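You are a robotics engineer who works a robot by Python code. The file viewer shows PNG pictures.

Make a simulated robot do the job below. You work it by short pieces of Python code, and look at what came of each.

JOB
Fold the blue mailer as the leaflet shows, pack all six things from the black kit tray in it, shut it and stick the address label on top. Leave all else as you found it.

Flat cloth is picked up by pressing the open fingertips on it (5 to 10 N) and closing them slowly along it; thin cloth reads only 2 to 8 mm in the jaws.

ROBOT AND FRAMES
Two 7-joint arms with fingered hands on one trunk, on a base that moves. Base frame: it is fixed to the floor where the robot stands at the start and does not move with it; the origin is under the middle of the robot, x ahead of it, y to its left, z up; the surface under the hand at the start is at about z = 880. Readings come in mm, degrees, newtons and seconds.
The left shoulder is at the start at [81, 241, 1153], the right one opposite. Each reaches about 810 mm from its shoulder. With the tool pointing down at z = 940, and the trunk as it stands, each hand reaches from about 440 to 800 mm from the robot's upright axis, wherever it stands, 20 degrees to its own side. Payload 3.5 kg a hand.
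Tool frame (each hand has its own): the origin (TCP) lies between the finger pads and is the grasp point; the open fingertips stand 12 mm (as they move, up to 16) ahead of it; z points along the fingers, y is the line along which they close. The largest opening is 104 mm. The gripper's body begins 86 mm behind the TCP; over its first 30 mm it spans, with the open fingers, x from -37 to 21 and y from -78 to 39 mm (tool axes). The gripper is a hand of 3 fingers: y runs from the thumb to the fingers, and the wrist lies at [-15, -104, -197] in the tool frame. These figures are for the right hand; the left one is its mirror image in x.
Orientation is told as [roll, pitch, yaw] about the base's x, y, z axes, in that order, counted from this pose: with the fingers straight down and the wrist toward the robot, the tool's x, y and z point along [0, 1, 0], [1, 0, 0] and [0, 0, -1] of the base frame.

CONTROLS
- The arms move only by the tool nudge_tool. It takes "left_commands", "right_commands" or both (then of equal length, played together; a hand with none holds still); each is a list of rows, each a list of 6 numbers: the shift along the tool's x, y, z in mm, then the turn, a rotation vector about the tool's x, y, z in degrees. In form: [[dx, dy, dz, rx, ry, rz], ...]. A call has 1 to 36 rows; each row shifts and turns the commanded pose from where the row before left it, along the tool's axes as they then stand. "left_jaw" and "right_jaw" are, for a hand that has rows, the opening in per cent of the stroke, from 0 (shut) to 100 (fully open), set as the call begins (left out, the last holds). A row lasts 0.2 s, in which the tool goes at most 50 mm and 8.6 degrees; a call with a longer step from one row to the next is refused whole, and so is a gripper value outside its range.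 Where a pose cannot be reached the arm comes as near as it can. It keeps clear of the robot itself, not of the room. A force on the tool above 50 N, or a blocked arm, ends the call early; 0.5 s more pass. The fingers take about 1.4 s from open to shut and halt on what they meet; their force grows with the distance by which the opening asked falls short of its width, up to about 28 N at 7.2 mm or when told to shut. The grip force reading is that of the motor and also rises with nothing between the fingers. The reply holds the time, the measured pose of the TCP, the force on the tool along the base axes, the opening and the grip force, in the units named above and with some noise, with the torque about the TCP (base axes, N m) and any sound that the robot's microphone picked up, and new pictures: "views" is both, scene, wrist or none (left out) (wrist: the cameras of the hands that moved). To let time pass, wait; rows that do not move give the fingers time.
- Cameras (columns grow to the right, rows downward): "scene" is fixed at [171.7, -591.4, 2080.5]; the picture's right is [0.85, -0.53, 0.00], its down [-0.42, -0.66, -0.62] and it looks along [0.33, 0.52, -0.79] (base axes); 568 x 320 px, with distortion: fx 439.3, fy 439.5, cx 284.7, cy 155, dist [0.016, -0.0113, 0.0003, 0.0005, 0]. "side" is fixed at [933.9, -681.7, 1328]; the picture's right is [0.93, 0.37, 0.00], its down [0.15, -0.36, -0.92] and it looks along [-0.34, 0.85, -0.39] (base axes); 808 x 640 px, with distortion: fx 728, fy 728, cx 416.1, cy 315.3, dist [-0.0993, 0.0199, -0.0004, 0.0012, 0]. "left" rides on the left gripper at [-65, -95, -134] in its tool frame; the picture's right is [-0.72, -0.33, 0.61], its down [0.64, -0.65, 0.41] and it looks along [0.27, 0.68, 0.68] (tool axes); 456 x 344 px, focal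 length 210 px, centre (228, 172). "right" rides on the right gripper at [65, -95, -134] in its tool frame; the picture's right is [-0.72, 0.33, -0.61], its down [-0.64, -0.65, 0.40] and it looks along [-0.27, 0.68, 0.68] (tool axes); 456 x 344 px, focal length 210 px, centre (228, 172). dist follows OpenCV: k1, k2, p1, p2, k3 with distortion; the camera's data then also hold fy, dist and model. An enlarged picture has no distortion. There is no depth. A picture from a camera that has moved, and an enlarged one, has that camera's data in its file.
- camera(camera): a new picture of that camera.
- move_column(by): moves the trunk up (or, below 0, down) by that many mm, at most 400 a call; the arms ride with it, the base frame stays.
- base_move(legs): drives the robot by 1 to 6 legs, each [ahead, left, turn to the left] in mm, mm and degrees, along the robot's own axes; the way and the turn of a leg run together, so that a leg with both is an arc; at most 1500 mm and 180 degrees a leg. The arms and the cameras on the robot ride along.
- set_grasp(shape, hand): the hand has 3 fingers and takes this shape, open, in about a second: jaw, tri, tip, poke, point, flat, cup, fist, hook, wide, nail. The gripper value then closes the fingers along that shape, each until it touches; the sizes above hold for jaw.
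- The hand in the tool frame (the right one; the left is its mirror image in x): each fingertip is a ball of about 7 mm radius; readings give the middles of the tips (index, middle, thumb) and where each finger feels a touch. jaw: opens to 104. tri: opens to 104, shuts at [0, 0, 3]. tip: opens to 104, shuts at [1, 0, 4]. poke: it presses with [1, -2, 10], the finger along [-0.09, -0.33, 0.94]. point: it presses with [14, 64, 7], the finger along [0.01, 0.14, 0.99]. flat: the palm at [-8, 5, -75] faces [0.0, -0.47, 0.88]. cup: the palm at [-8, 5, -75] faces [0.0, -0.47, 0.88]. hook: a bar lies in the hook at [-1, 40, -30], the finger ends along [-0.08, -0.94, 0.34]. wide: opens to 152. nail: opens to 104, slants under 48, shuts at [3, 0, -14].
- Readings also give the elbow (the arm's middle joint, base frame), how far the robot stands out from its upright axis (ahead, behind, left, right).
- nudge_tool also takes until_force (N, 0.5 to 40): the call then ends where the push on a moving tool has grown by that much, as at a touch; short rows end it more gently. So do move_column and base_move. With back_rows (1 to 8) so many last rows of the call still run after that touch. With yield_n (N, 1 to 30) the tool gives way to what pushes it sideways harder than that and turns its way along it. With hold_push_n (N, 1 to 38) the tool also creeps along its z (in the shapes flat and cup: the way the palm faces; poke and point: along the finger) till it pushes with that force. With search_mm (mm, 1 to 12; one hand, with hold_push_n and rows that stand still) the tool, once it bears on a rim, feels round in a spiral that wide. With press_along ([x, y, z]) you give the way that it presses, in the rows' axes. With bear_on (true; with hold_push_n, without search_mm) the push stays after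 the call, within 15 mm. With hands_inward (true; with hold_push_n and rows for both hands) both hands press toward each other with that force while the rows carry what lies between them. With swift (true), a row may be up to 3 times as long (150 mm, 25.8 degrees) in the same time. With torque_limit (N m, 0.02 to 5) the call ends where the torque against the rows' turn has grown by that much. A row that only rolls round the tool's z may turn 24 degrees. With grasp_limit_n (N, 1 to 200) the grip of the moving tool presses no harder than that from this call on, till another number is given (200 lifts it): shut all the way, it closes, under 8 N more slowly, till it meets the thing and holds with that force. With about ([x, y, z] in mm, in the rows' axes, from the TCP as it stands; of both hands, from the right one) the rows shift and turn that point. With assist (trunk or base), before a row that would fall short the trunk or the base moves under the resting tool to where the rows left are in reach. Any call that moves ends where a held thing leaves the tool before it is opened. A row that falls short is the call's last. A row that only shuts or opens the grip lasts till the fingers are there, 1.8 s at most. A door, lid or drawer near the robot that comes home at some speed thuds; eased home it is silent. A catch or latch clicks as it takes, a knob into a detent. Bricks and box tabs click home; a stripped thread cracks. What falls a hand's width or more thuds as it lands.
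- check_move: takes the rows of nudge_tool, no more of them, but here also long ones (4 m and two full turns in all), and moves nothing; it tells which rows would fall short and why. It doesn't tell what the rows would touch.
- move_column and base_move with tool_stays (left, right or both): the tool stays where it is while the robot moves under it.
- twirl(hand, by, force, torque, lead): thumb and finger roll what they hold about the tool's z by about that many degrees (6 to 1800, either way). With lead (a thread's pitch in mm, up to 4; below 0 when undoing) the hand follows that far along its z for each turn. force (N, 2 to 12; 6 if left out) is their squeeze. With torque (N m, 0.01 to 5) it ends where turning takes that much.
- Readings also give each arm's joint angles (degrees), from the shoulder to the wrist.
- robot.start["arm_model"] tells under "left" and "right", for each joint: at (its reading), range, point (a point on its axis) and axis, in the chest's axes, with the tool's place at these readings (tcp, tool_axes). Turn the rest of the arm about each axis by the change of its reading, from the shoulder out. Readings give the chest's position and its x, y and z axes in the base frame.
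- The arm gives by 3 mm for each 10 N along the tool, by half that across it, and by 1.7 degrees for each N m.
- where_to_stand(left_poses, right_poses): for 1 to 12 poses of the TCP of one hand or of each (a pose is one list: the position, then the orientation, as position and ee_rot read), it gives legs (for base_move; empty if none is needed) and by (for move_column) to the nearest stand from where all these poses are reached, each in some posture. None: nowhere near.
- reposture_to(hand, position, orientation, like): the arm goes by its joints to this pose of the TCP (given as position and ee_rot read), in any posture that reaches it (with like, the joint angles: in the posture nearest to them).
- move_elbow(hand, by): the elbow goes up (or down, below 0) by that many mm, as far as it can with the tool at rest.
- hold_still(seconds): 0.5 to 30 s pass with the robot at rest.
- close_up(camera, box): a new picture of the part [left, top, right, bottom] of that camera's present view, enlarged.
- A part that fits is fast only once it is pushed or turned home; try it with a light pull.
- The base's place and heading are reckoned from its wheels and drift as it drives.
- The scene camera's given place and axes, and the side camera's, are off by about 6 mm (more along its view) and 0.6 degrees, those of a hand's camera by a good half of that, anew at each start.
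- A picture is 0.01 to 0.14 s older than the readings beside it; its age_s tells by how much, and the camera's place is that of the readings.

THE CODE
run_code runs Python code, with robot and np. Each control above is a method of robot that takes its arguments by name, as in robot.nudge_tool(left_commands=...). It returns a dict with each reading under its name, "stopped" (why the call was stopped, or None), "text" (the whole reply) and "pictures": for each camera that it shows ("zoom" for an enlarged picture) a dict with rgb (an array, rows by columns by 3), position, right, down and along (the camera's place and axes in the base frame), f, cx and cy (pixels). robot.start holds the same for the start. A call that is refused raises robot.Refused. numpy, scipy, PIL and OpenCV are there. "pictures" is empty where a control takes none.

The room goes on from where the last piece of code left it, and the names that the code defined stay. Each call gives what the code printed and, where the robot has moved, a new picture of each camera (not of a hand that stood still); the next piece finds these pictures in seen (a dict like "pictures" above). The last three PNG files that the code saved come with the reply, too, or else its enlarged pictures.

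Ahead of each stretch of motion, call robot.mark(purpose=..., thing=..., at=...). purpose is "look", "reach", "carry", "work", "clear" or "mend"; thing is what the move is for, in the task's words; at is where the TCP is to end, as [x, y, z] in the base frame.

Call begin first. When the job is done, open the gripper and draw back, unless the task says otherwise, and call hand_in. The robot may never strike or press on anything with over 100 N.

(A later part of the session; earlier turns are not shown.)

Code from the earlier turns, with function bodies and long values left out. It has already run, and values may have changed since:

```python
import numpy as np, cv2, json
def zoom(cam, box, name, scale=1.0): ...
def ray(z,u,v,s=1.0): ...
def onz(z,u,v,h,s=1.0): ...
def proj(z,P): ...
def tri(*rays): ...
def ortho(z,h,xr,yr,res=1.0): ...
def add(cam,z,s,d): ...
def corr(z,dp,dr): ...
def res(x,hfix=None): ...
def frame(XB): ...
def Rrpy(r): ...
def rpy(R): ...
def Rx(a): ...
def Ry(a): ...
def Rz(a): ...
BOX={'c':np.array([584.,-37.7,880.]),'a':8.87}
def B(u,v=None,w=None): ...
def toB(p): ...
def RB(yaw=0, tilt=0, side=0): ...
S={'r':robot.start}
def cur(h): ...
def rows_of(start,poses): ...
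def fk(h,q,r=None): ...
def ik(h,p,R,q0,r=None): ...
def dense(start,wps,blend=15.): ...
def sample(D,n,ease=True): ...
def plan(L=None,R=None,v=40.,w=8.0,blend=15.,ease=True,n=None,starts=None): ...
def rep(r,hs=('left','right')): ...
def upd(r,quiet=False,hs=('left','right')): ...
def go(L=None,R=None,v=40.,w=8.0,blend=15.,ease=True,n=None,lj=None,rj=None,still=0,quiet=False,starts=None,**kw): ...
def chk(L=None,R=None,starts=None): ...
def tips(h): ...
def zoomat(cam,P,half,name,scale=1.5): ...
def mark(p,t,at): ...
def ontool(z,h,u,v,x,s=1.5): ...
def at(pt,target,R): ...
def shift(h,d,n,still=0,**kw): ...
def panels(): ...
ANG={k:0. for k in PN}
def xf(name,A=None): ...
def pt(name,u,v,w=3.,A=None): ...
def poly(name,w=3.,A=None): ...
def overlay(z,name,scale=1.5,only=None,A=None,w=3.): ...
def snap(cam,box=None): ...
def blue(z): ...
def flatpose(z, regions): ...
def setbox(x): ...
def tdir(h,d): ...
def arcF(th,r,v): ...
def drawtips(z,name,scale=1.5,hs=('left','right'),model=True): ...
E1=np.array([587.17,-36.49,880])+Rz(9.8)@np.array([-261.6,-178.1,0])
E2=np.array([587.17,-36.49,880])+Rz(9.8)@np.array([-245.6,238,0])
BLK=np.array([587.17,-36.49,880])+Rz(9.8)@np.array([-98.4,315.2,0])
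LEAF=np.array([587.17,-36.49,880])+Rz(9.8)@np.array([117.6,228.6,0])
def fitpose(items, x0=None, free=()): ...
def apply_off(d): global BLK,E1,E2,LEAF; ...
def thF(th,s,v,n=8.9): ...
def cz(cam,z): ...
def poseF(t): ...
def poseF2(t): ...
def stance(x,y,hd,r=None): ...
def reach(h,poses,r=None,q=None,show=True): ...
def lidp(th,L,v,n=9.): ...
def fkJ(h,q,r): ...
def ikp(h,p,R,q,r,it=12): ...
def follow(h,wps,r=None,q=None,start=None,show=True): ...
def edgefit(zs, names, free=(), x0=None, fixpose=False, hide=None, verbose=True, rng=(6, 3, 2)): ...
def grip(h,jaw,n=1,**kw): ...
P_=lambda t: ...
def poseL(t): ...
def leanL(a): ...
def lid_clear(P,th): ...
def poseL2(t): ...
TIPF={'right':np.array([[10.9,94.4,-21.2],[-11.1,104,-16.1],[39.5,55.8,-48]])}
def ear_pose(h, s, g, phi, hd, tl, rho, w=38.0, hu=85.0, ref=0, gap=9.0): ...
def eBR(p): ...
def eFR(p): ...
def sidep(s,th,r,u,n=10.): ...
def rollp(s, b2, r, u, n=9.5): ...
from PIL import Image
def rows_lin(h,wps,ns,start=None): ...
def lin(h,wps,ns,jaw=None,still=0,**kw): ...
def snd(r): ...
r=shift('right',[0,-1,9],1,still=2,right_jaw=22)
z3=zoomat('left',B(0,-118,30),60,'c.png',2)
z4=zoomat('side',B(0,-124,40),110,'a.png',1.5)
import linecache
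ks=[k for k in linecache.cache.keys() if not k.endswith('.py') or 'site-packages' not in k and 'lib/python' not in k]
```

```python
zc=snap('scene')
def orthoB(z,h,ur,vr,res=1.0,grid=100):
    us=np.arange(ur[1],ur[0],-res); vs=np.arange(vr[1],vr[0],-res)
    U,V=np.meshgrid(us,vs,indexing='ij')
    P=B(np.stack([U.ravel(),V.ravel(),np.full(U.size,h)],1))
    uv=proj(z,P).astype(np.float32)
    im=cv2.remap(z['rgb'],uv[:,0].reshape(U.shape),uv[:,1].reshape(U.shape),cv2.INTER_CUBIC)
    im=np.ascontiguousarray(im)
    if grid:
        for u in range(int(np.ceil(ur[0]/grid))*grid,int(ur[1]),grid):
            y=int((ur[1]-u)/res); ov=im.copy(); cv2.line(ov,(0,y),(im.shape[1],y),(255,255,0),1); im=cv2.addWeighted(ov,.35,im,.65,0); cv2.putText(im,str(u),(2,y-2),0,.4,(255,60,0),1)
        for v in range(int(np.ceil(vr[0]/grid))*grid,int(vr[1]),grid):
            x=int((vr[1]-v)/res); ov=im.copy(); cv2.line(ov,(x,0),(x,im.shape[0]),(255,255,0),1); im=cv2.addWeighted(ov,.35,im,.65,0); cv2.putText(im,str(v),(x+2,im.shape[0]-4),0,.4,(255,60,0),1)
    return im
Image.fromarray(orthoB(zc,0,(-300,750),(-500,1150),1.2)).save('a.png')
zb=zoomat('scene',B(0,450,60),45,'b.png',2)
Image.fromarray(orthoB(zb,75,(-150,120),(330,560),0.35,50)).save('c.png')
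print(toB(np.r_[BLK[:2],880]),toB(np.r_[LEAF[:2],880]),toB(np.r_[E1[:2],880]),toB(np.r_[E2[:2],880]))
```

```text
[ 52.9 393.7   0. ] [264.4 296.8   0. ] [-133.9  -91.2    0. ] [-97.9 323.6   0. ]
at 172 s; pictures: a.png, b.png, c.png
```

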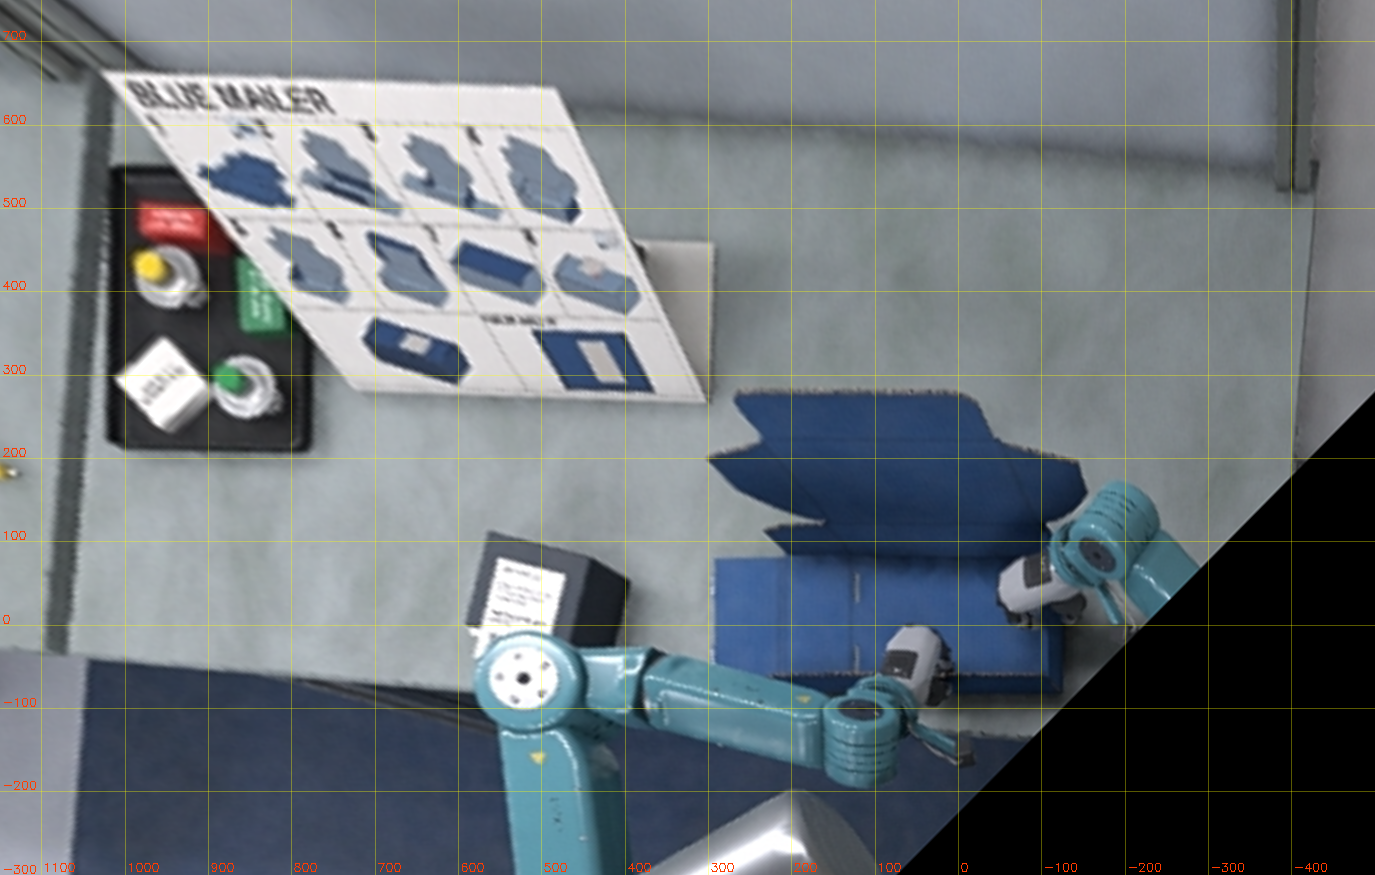

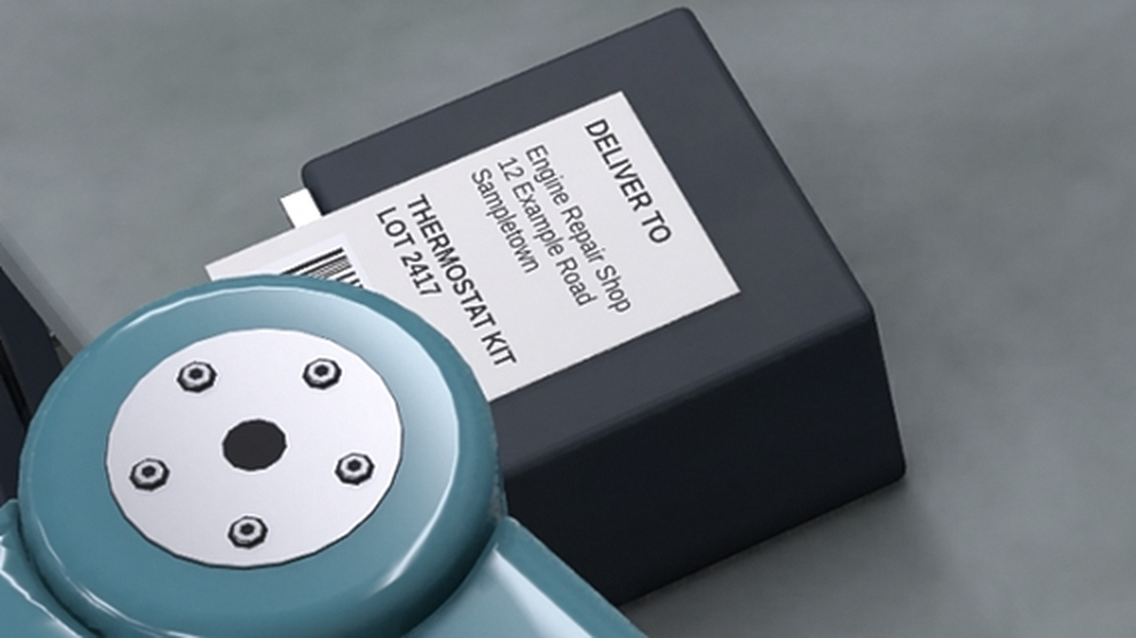

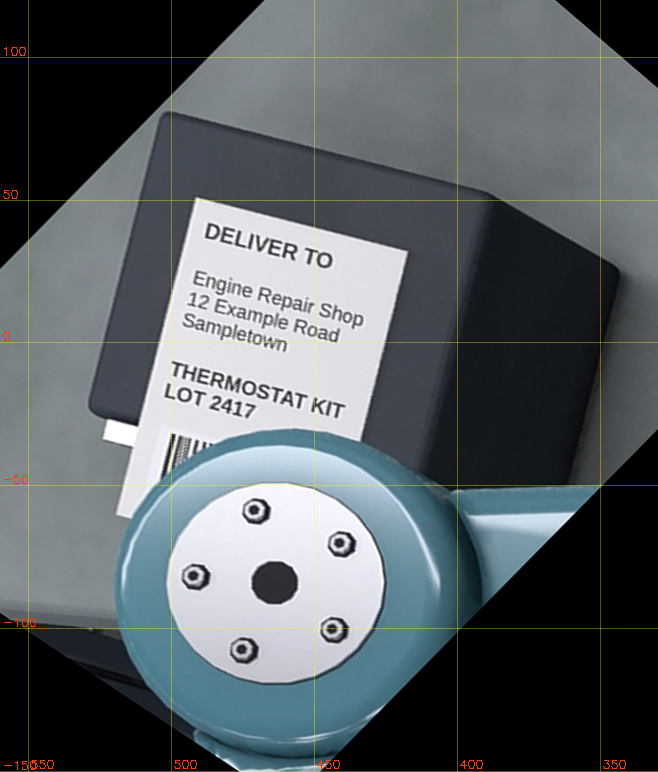

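```python
Mx=np.diag([-1.,1,1])
TIPF['left']=TIPF['right']*[-1,1,1]; MTL=TIPF['left'][1]; ITL=TIPF['left'][0]
def mir(t):
    Rb=Rz(BOX['a']); Mb=Rb@np.diag([1.,-1,1])@Rb.T
    return (B(toB(t[0])*[1,-1,1]),Mb@t[1]@Mx)
def eBL(p): return ear_pose('left',1,1,p,-np.interp(p,[0,90],[72,78]),12,np.interp(p,[0,90,150],[58,62,60]),38,84.5,0)
def eFL(p): return ear_pose('left',1,-1,p,-np.interp(p,[0,90,142],[66,76,86]),12,np.interp(p,[0,90,142],[60,64,69]),38,84.5,1)
def paths():
    w0=[(B(-80,2,112),RB(-2,0)),(B(-30,190,135),RB(-55,5)),at(ITL,B(112,200,120),RB(-72,10))]
    wB=[at(ITL,B(108,215,45),RB(-72,12)),at(ITL,B(101,184,39),RB(-72,12))]+[eBL(p) for p in range(0,151,10)]
    wM=[eBL(130),eBL(105),at(MTL,B(30,160,39),RB(-78,12)),at(MTL,B(-40,222,39),RB(-70,12)),at(MTL,B(-102,220,38),RB(-66,12)),at(MTL,B(-100,186,38),RB(-66,12))]
    wF=[eFL(p) for p in range(0,145,12)]
    Rs=RB(-48,21)
    wA=[at(MTL,B(-40,250,36),RB(-60,18)),at(MTL,B(-70,312,22),Rs),at(MTL,B(-70,310,10),Rs),at(MTL,B(-25,252,10),Rs)]
    wU=[at(MTL,sidep(1,t,127,-22),RB(-np.interp(t,[0,45,90],[48,60,76]),np.interp(t,[0,30,90],[21,24,20]))) for t in (10,25,45,65,85)]
    wO=[at(MTL,rollp(1,b,np.interp(b,[0,60],[42,48]),-18),RB(-80,np.interp(b,[0,100],[20,0]))) for b in (10,40,70,100)]+[at(MTL,B(-4,64,84),RB(-84,-8)),(B(-6,106,58),RB(-88,0)),(B(-3,121,36),RB(-90,0))]
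    return w0,wB,wM,wF,wA,wU,wO
w0,wB,wM,wF,wA,wU,wO=paths()
for hd in (21.5,3.6):
    st=stance(-1.9,-258.8,hd); print('HEADING',hd)
    q=None; start=None
    qq,e=ik('left',*cur('left'),S['r']['left_joint angles'],st); q=qq
    for nm,w in (('0',w0),('B',wB[::4]+wB[-1:]),('M',wM[2::2]),('F',wF[::4]),('A',wA),('U',wU[::2]),('O',wO[1::2]+wO[-1:])):
        print(nm); q,e=follow('left',w,r=st,q=q)
    qq,e=ik('right',*cur('right'),S['r']['right_joint angles'],st)
    follow('right',[(B(-2,-121,112),RB(90,0)),(B(-82,5,112),RB(0,0)),(B(-82,5,52),RB(0,0))],r=st,q=qq)
```

```text
HEADING 21.5
0
   left [108, 7, -90, 120, 62, -94, 101] err 0.0 margin 20 elbowB [-148.  298.  319.]
   left [99, 54, -79, 115, 96, -57, -4] err 0.0 margin 16 elbowB [-279.  497.  277.]
   left [89, 36, -71, 55, 119, -75, -67] err 0.0 margin 36 elbowB [-212.  435.  238.]
B
   left [80, 35, -68, 49, 119, -73, -78] err 0.0 margin 41 elbowB [-217.  430.  198.]
   left [76, 41, -69, 68, 117, -65, -70] err 0.0 margin 47 elbowB [-244.  454.  187.]
   left [74, 46, -69, 79, 116, -63, -66] err 0.0 margin 48 elbowB [-263.  469.  185.]
   left [74, 45, -71, 85, 114, -60, -62] err 0.0 margin 50 elbowB [-261.  467.  183.]
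   left [75, 42, -72, 87, 111, -57, -57] err 0.0 margin 53 elbowB [-249.  456.  181.]
   left [75, 40, -73, 86, 111, -57, -56] err 0.0 margin 53 elbowB [-243.  450.  180.]
M
   left [72, 50, -68, 86, 116, -63, -65] err 0.0 margin 48 elbowB [-282.  483.  185.]
   left [56, 86, -66, 122, 121, -42, -63] err 0.0 margin 22 elbowB [-446.  543.  250.]
F
   left [57, 81, -66, 125, 110, -40, -50] err 0.0 margin 19 elbowB [-425.  541.  233.]
   left [62, 68, -64, 111, 112, -51, -54] err 0.0 margin 26 elbowB [-367.  525.  200.]
   left [66, 56, -66, 103, 109, -56, -54] err 0.0 margin 36 elbowB [-313.  498.  179.]
   left [69, 47, -67, 98, 109, -62, -57] err 0.0 margin 46 elbowB [-275.  471.  169.]
A
   left [46, 79, -55, 109, 127, -42, -70] err 0.0 margin 35 elbowB [-425.  539.  217.]
   left [38, 93, -62, 113, 160, -27, -99] err 0.1 margin 4 elbowB [-471.  543.  271.]
   left [43, 91, -69, 112, 160, -27, -101] err 0.1 margin 4 elbowB [-468.  543.  263.]
   left [56, 81, -77, 114, 132, -19, -71] err 0.0 margin 18 elbowB [-429.  541.  227.]
U
   left [52, 79, -71, 111, 136, -24, -76] err 0.0 margin 28 elbowB [-425.  539.  220.]
   left [62, 78, -68, 111, 132, -38, -67] err 0.0 margin 31 elbowB [-409.  539.  228.]
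   left [75, 64, -68, 108, 124, -53, -57] err 0.0 margin 33 elbowB [-338.  521.  219.]
O
   left [85, 54, -73, 105, 116, -60, -46] err 0.0 margin 37 elbowB [-284.  497.  232.]
   left [91, 46, -80, 107, 105, -63, -33] err 0.0 margin 37 elbowB [-248.  472.  246.]
   left [91, 30, -81, 91, 106, -66, -41] err 0.0 margin 42 elbowB [-192.  408.  236.]
   left [88, 31, -81, 88, 106, -66, -47] err 0.0 margin 49 elbowB [-196.  412.  224.]
   right [63, 45, -33, 109, 92, -93, -28] err 0.0 margin 22 elbowB [-144. -402.  159.]
   right [116, 20, -96, 132, 69, -98, 120] err 0.0 margin 7 elbowB [ -77. -264.  355.]
   right [111, 18, -105, 132, 59, -95, 125] err 0.0 margin 12 elbowB [ -70. -253.  326.]
HEADING 3.6
0
   left [112, 26, -93, 136, 67, -100, 115] err 0.0 margin 7 elbowB [-78. 278. 335.]
   left [105, 86, -85, 130, 98, -56, -1] err 6.5 margin 0 elbowB [-273.  503.  282.]
   left [93, 73, -84, 80, 130, -65, -66] err 0.0 margin 20 elbowB [-208.  473.  264.]
B
   left [77, 72, -79, 75, 135, -60, -79] err 0.0 margin 29 elbowB [-211.  472.  234.]
   left [75, 76, -80, 88, 133, -52, -74] err 0.0 margin 31 elbowB [-230.  483.  237.]
   left [74, 79, -80, 97, 131, -49, -72] err 0.0 margin 33 elbowB [-245.  491.  243.]
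   left [75, 78, -81, 103, 128, -47, -68] err 0.0 margin 36 elbowB [-241.  489.  241.]
   left [77, 75, -83, 105, 123, -43, -61] err 0.0 margin 39 elbowB [-225.  480.  236.]
   left [77, 73, -83, 105, 121, -43, -59] err 0.0 margin 39 elbowB [-218.  476.  234.]
M
   left [71, 84, -78, 102, 132, -50, -74] err 0.0 margin 32 elbowB [-265.  500.  250.]
   left [77, 117, -99, 129, 138, -36, -85] err 0.0 margin 15 elbowB [-428.  510.  314.]
F
   left [70, 113, -94, 134, 134, -28, -77] err 0.0 margin 10 elbowB [-401.  514.  317.]
   left [72, 101, -88, 123, 132, -36, -73] err 0.0 margin 15 elbowB [-344.  518.  288.]
   left [72, 89, -83, 118, 126, -39, -65] err 0.0 margin 23 elbowB [-289.  508.  262.]
   left [73, 80, -81, 115, 123, -45, -64] err 0.0 margin 29 elbowB [-248.  492.  243.]
A
   left [91, 111, -111, 117, 146, -37, -91] err 0.0 margin 18 elbowB [-406.  517.  277.]
   left [103, 127, -124, 116, 144, -39, -94] err 0.0 margin 18 elbowB [-487.  494.  249.]
   left [106, 127, -128, 115, 142, -39, -94] err 0.0 margin 19 elbowB [-486.  493.  239.]
   left [107, 116, -131, 121, 140, -24, -86] err 0.0 margin 16 elbowB [-431.  511.  243.]
U
   left [110, 115, -133, 118, 141, -28, -88] err 0.0 margin 14 elbowB [-425.  511.  235.]
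   left [112, 113, -120, 121, 135, -41, -75] err 0.0 margin 22 elbowB [-413.  514.  240.]
   left [115, 99, -114, 121, 134, -47, -65] err 0.0 margin 22 elbowB [-338.  517.  258.]
O
   left [116, 87, -109, 121, 125, -51, -51] err 0.0 margin 22 elbowB [-280.  506.  277.]
   left [115, 77, -108, 124, 110, -53, -32] err 0.0 margin 20 elbowB [-233.  487.  290.]
   left [109, 60, -106, 112, 114, -50, -38] err 0.0 margin 24 elbowB [-159.  434.  296.]
   left [105, 62, -105, 109, 115, -50, -45] err 0.0 margin 35 elbowB [-162.  438.  284.]
   right [76, 18, -46, 87, 88, -94, -38] err 0.0 margin 21 elbowB [-182. -375.  175.]
   right [107, 2, -89, 115, 61, -97, 103] err 0.0 margin 18 elbowB [-145. -287.  314.]
   right [102, 1, -97, 115, 54, -93, 107] err 0.0 margin 20 elbowB [-142. -284.  285.]
at 172 s; pictures: none, as the robot has not moved
```

```python
wL=[(B(-80,2,112),RB(-2,0)),(B(-20,250,135),RB(-60,6))]
wR=[(B(-2,-121,108),RB(90,0)),(B(-84,5,112),RB(2,0)),(B(-85,5,55),RB(0,0))]
follow('left',wL); follow('right',wR)
mark('reach','blue mailer, front wall',wR[-1][0])
r=go(L=wL,R=wR,v=40,w=8.3,blend=12,lj=26,rj=26)
print(np.round(toB(tips('right'))))
zs_=snap('side',[0,230,440,640]); drawtips(zs_,'a.png')
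zc_=snap('scene',[200,170,400,320]); drawtips(zc_,'b.png',2)
drawtips(snap('left'),'c.png',2.5)
```

```text
left [108, 7, -90, 120, 62, -94, 101] err 0.0 margin 20 elbowB [-148.  298.  319.]
   left [96, 59, -77, 106, 108, -61, -25] err 0.0 margin 15 elbowB [-303.  511.  270.]
   right [62, 44, -31, 109, 91, -93, -29] err 0.0 margin 22 elbowB [-145. -400.  154.]
   right [115, 20, -95, 133, 68, -98, 118] err 0.0 margin 7 elbowB [ -76. -267.  350.]
   right [111, 17, -105, 132, 60, -95, 125] err 0.0 margin 11 elbowB [ -70. -252.  327.]
t 175.4 stopped: None
  left B [-18.8 251.9 128.4] rpyB [ -0.4  -5.7 -59.8] F_B [0.  0.  0.6] w 40.6 g 0.1 q [95, 59, -76, 106, 108, -61, -25]
  right B [-84.2   4.4  56.1] rpyB [0.  0.  0.1] F_B [-1.1  0.7  0.8] w 37.1 g 0.1 q [98, 20, -93, 133, 54, -107, 117]
   | left joints allow a turn about the tool's z of: [150.0, -180.0]
   | right joints allow a turn about the tool's z of: [60.0, -270.0]
   | stops so far: 1, the hardest at 52 N
[[ -57.   11.   52.]
 [ -57.   -7.   52.]
 [-112.    4.   53.]]
at 175 s; pictures: scene, right, left, side, a.png, b.png, c.png
```

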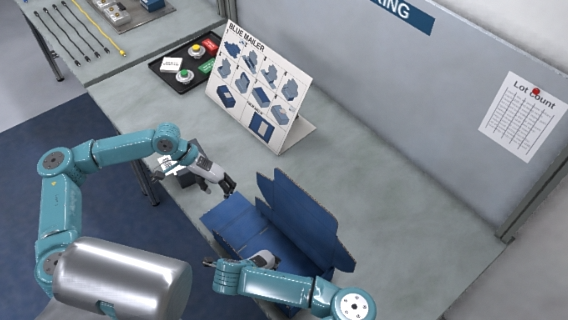

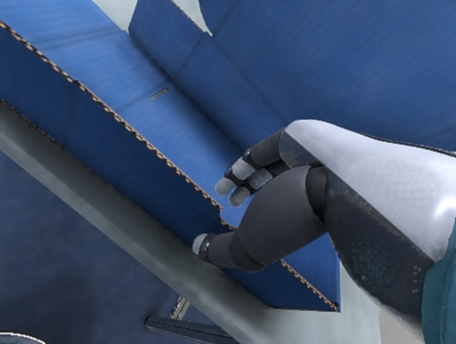

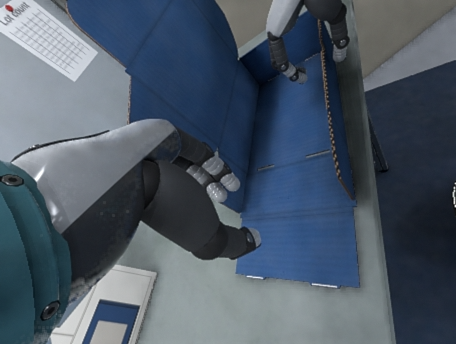

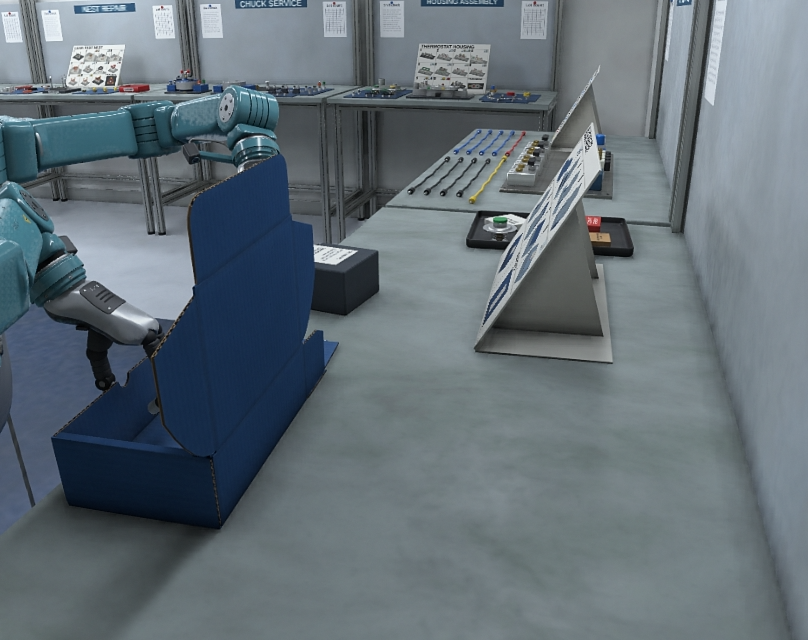

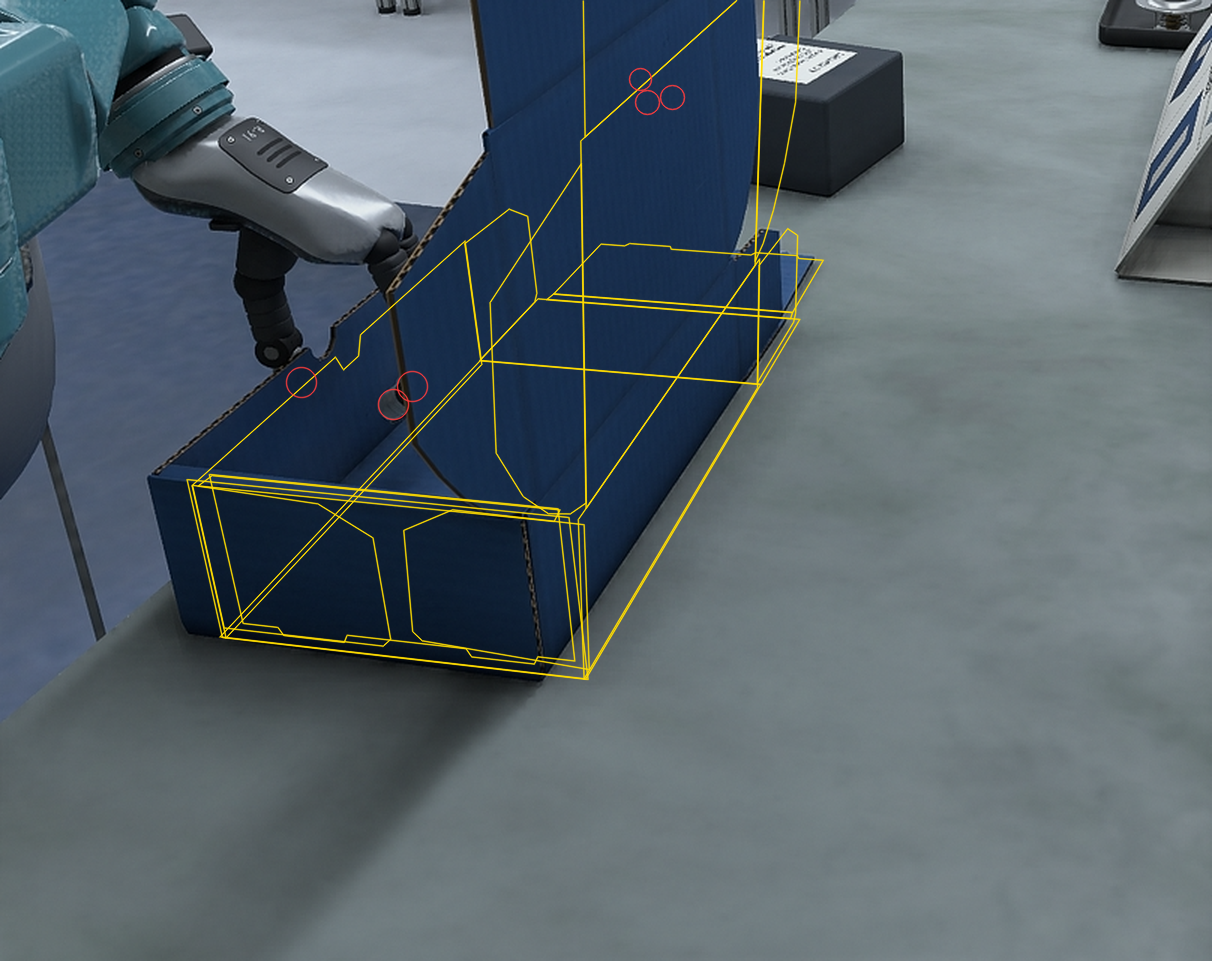

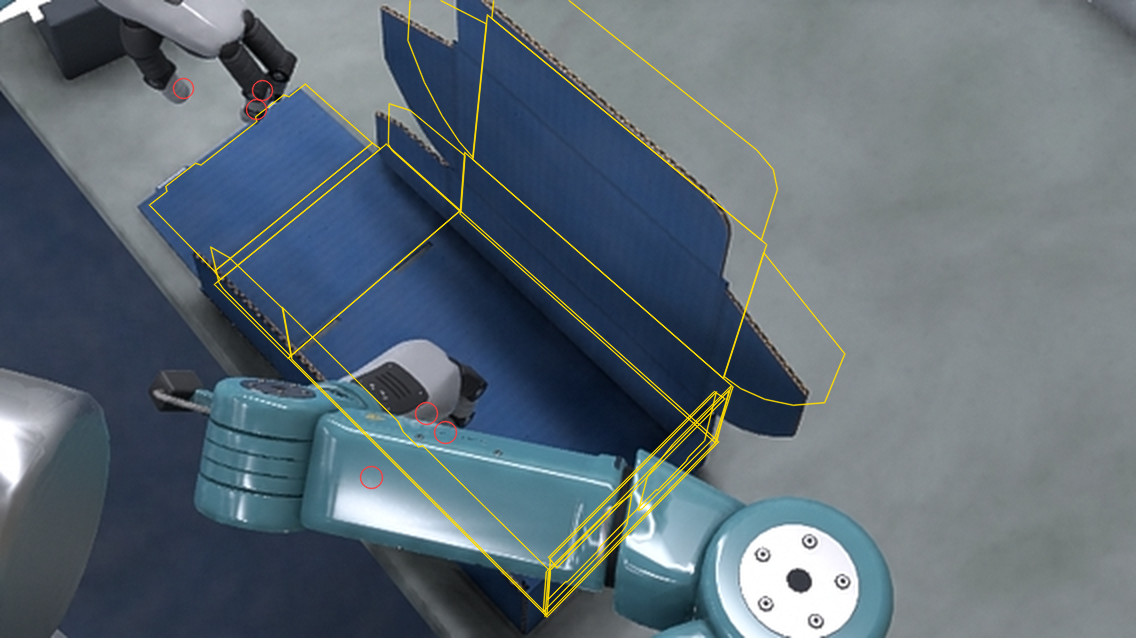

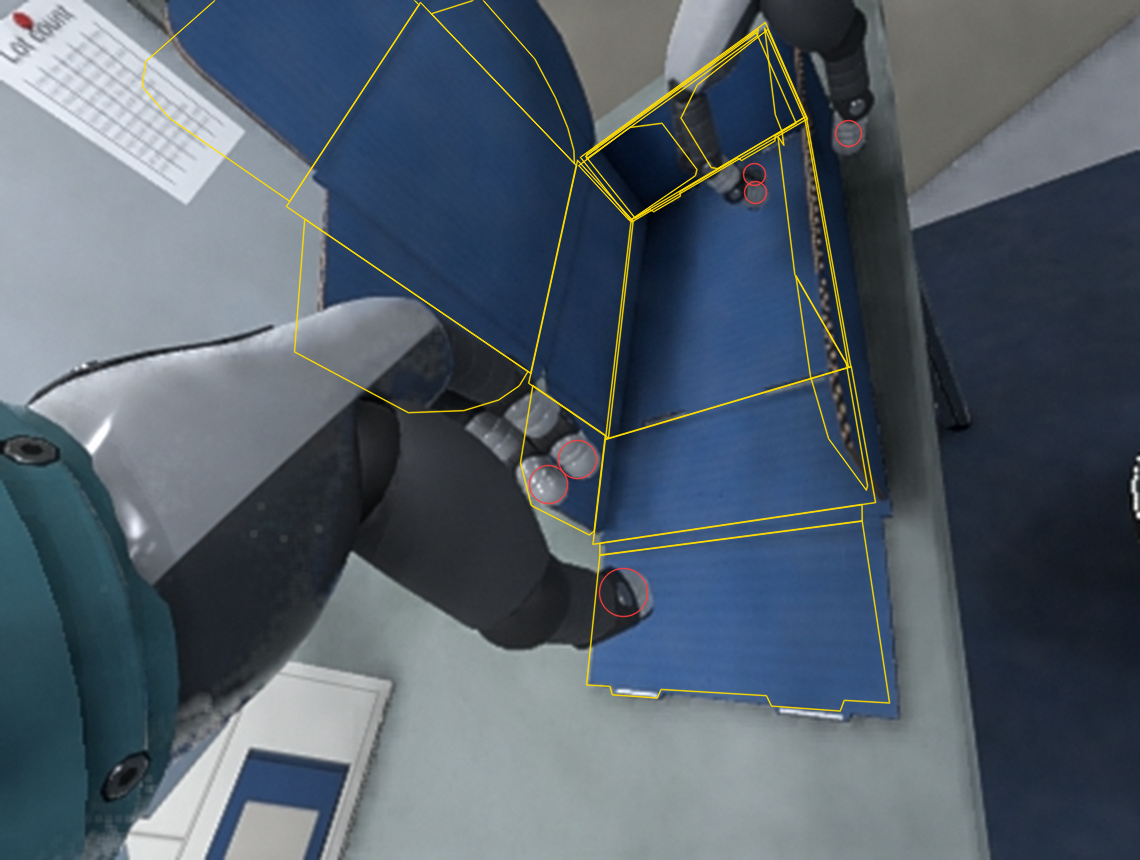

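```python
zl_=snap('left')
fitpose([(zs_,1.5,'oR',(-82.7,-124.5,0.),(188,633)),(zs_,1.5,'oR',(82.7,-124.5,0.),(538,681)),(zs_,1.5,'oR',(-82.7,-204,0.),(148,478)),(zs_,1.5,'oR',(82.7,-204,0.),(522,518)),
 (zc_,2,'iL',(-75.3,287),(141,206)),(zc_,2,'iL',(75.3,287),(301,88)),(zc_,2,'wR',(288,-184,1.5),(808,394)),(zc_,2,'wL',(288,184,1.5),(383,8)),(zc_,2,'eBL',(141,200,1.5),(378,114)),
 (zs_,1.5,'wR',(288,-184,1.5),(387,293)),(zs_,1.5,'lid',(320,-115,1.5),(485,132)),(zs_,1.5,'front',(-159.3,11.5,1.5),(332,329))],free=['back','lid','front'])
print(BOX, np.round(toB(tips('right'))))
drawtips(zs_,'a.png'); drawtips(zc_,'b.png',2); drawtips(snap('right'),'c.png',2.5)
```

```text
box [457.66, -149.94, 10.88]
back 91.3
lid -1.6
front 88.7
res mm [-1.1 -0.4  2.1  0.2  0.2 -1.4 -0.   0.4 -0.4  0.4 -0.3  0.6 -0.6  0.8  0.9 -0.8 -0.   0.1  0.1  0.8 -0.3  0.8  0.  -0.3]
{'c': array([ 457.7, -149.9,  880. ]), 'a': 10.876758461150256} [[-43.   8.  52.]
 [-43.  -9.  52.]
 [-98.   0.  53.]]
at 175 s; pictures: a.png, b.png, c.png
```

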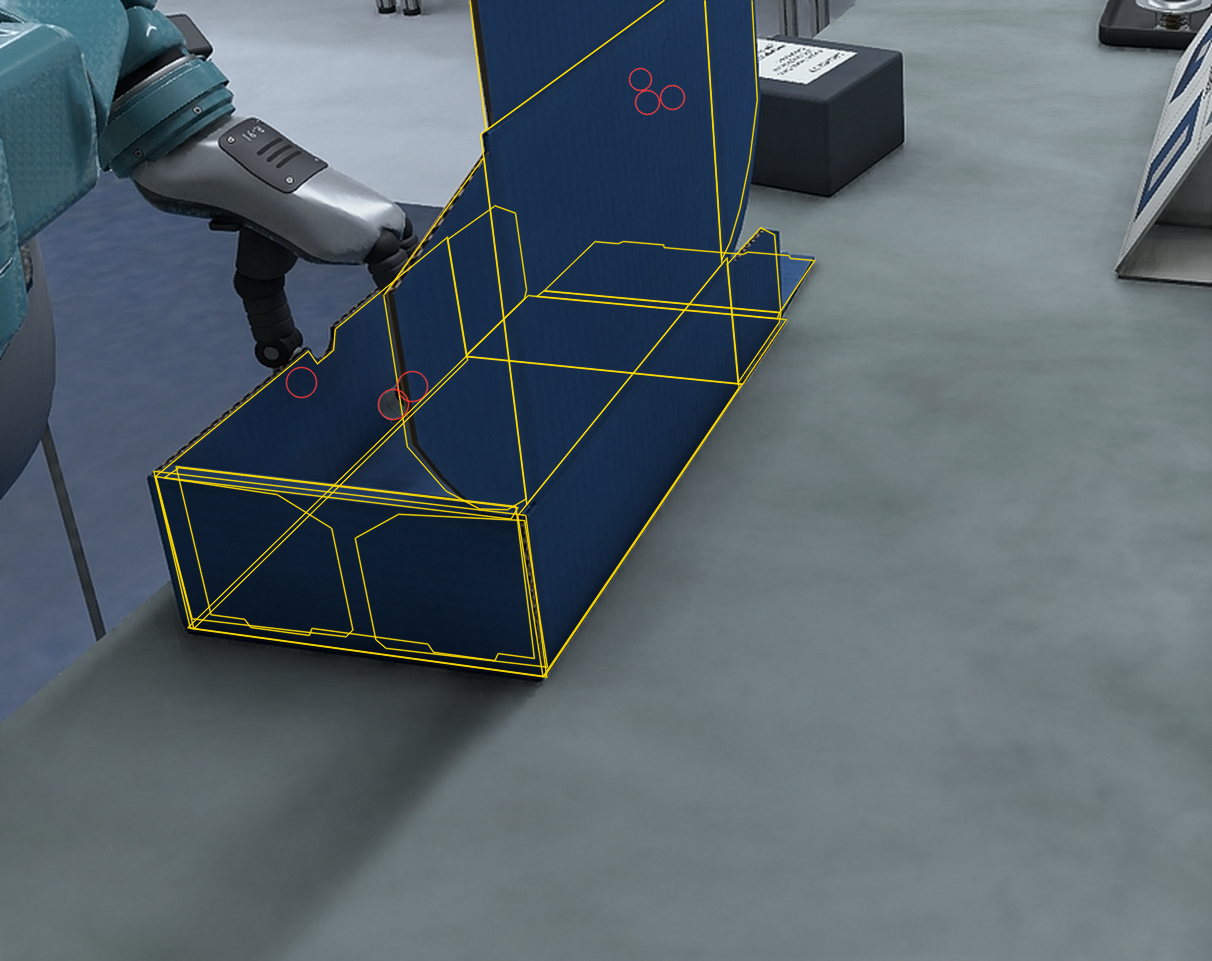

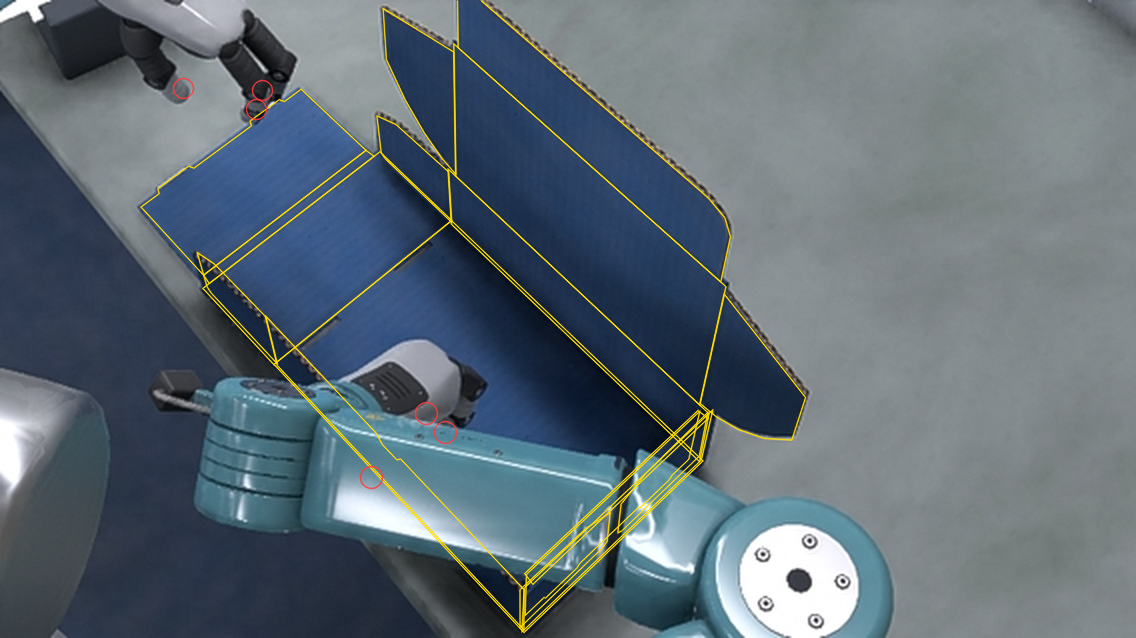

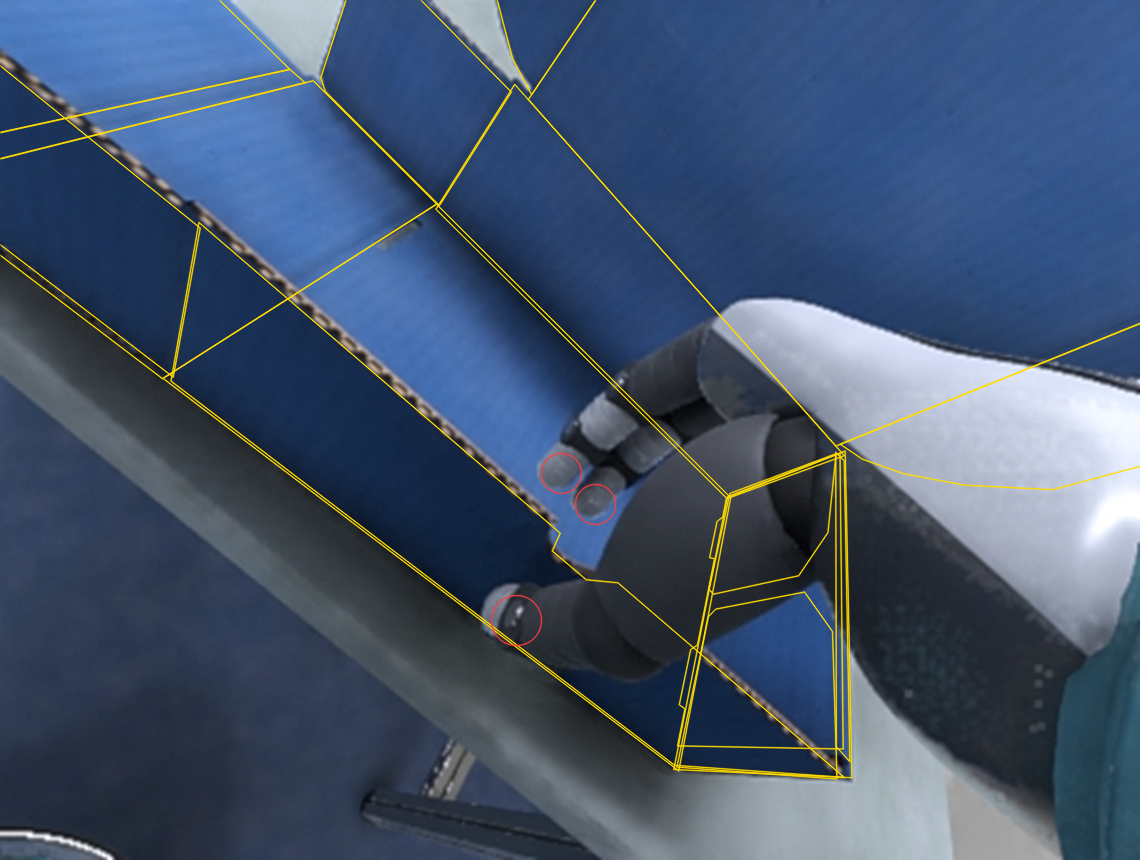

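```python
mark('work','blue mailer, front wall (hold)',cur('right')[0])
r=grip('right',0,grasp_limit_n=200)
r=upd(robot.nudge_tool(right_commands=[[0.]*6]*4,hold_push_n=14,bear_on=True),hs=['right'])
print(r['right_fingertips'])
r=upd(robot.set_grasp(shape='flat',hand='left'),hs=['left']); print(r['left_fingertips'])
zs_=snap('side',[0,230,440,640]); drawtips(zs_,'a.png')
zc_=snap('scene',[200,170,400,320]); drawtips(zc_,'b.png',2)
drawtips(snap('left'),'c.png',2.5)
```

```text
t 178.4 stopped: None
  right B [-71.8   2.1  56.1] rpyB [0.1 0.  1.8] F_B [ 0.2 -0.4  0.6] w 0.2 g 28.1 q [98, 20, -93, 133, 54, -107, 117]
   | left_mean force: [0.05, 0.03, 0.1]
   | right_mean force: [0.04, -0.08, -0.02]
   | right_touch: [[6.2, -4.1, 3.2], [-11.0, -5.4, 3.1], [0.6, -7.1, 1.8]]
   | right joints allow a turn about the tool's z of: [60.0, -270.0]
   | stops so far: 1, the hardest at 52 N
[[6.1, -0.7, 3.1], [-10.8, 0.2, 2.0], [-0.2, -12.1, 2.3]]
t 179.4 stopped: None
  right B [-69.3   1.4  53.3] rpyB [ 0.2 -0.2  1.9] F_B [-1.1 -2.2 15.6] w 0.2 g 28.0 q [97, 20, -93, 133, 53, -107, 117]
   | left_mean force: [-0.16, -0.24, -0.1]
   | right_mean force: [0.2, -1.84, 11.48]
   | right_still pressing with: 14
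   | right_touch: [[5.0, -4.0, 2.5], [-10.3, -5.2, 3.2], [1.0, -8.0, 1.8]]
   | right joints allow a turn about the tool's z of: [60.0, -270.0]
   | stops so far: 1, the hardest at 52 N
[[5.3, -1.3, 3.7], [-10.8, 0.2, 2.0], [-0.2, -12.1, 2.3]]
t 180.3 stopped: None
  left B [-13.1 249.1 129. ] rpyB [ -0.4  -5.7 -58.1] F_B [0.1 0.1 0.8] w 95.8 g 0.0 q [95, 59, -76, 106, 108, -61, -25]
   | right_still pressing with: 14
   | right_touch: [[5.8, -4.1, 2.6], [-10.8, -5.0, 3.6], [-0.5, -7.9, 1.8]]
   | stops so far: 1, the hardest at 52 N
[[-11.1, 92.2, -20.7], [10.7, 98.9, -13.3], [-48.1, 52.1, -45.1]]
at 180 s; pictures: scene, right, left, side, a.png, b.png, c.png
```

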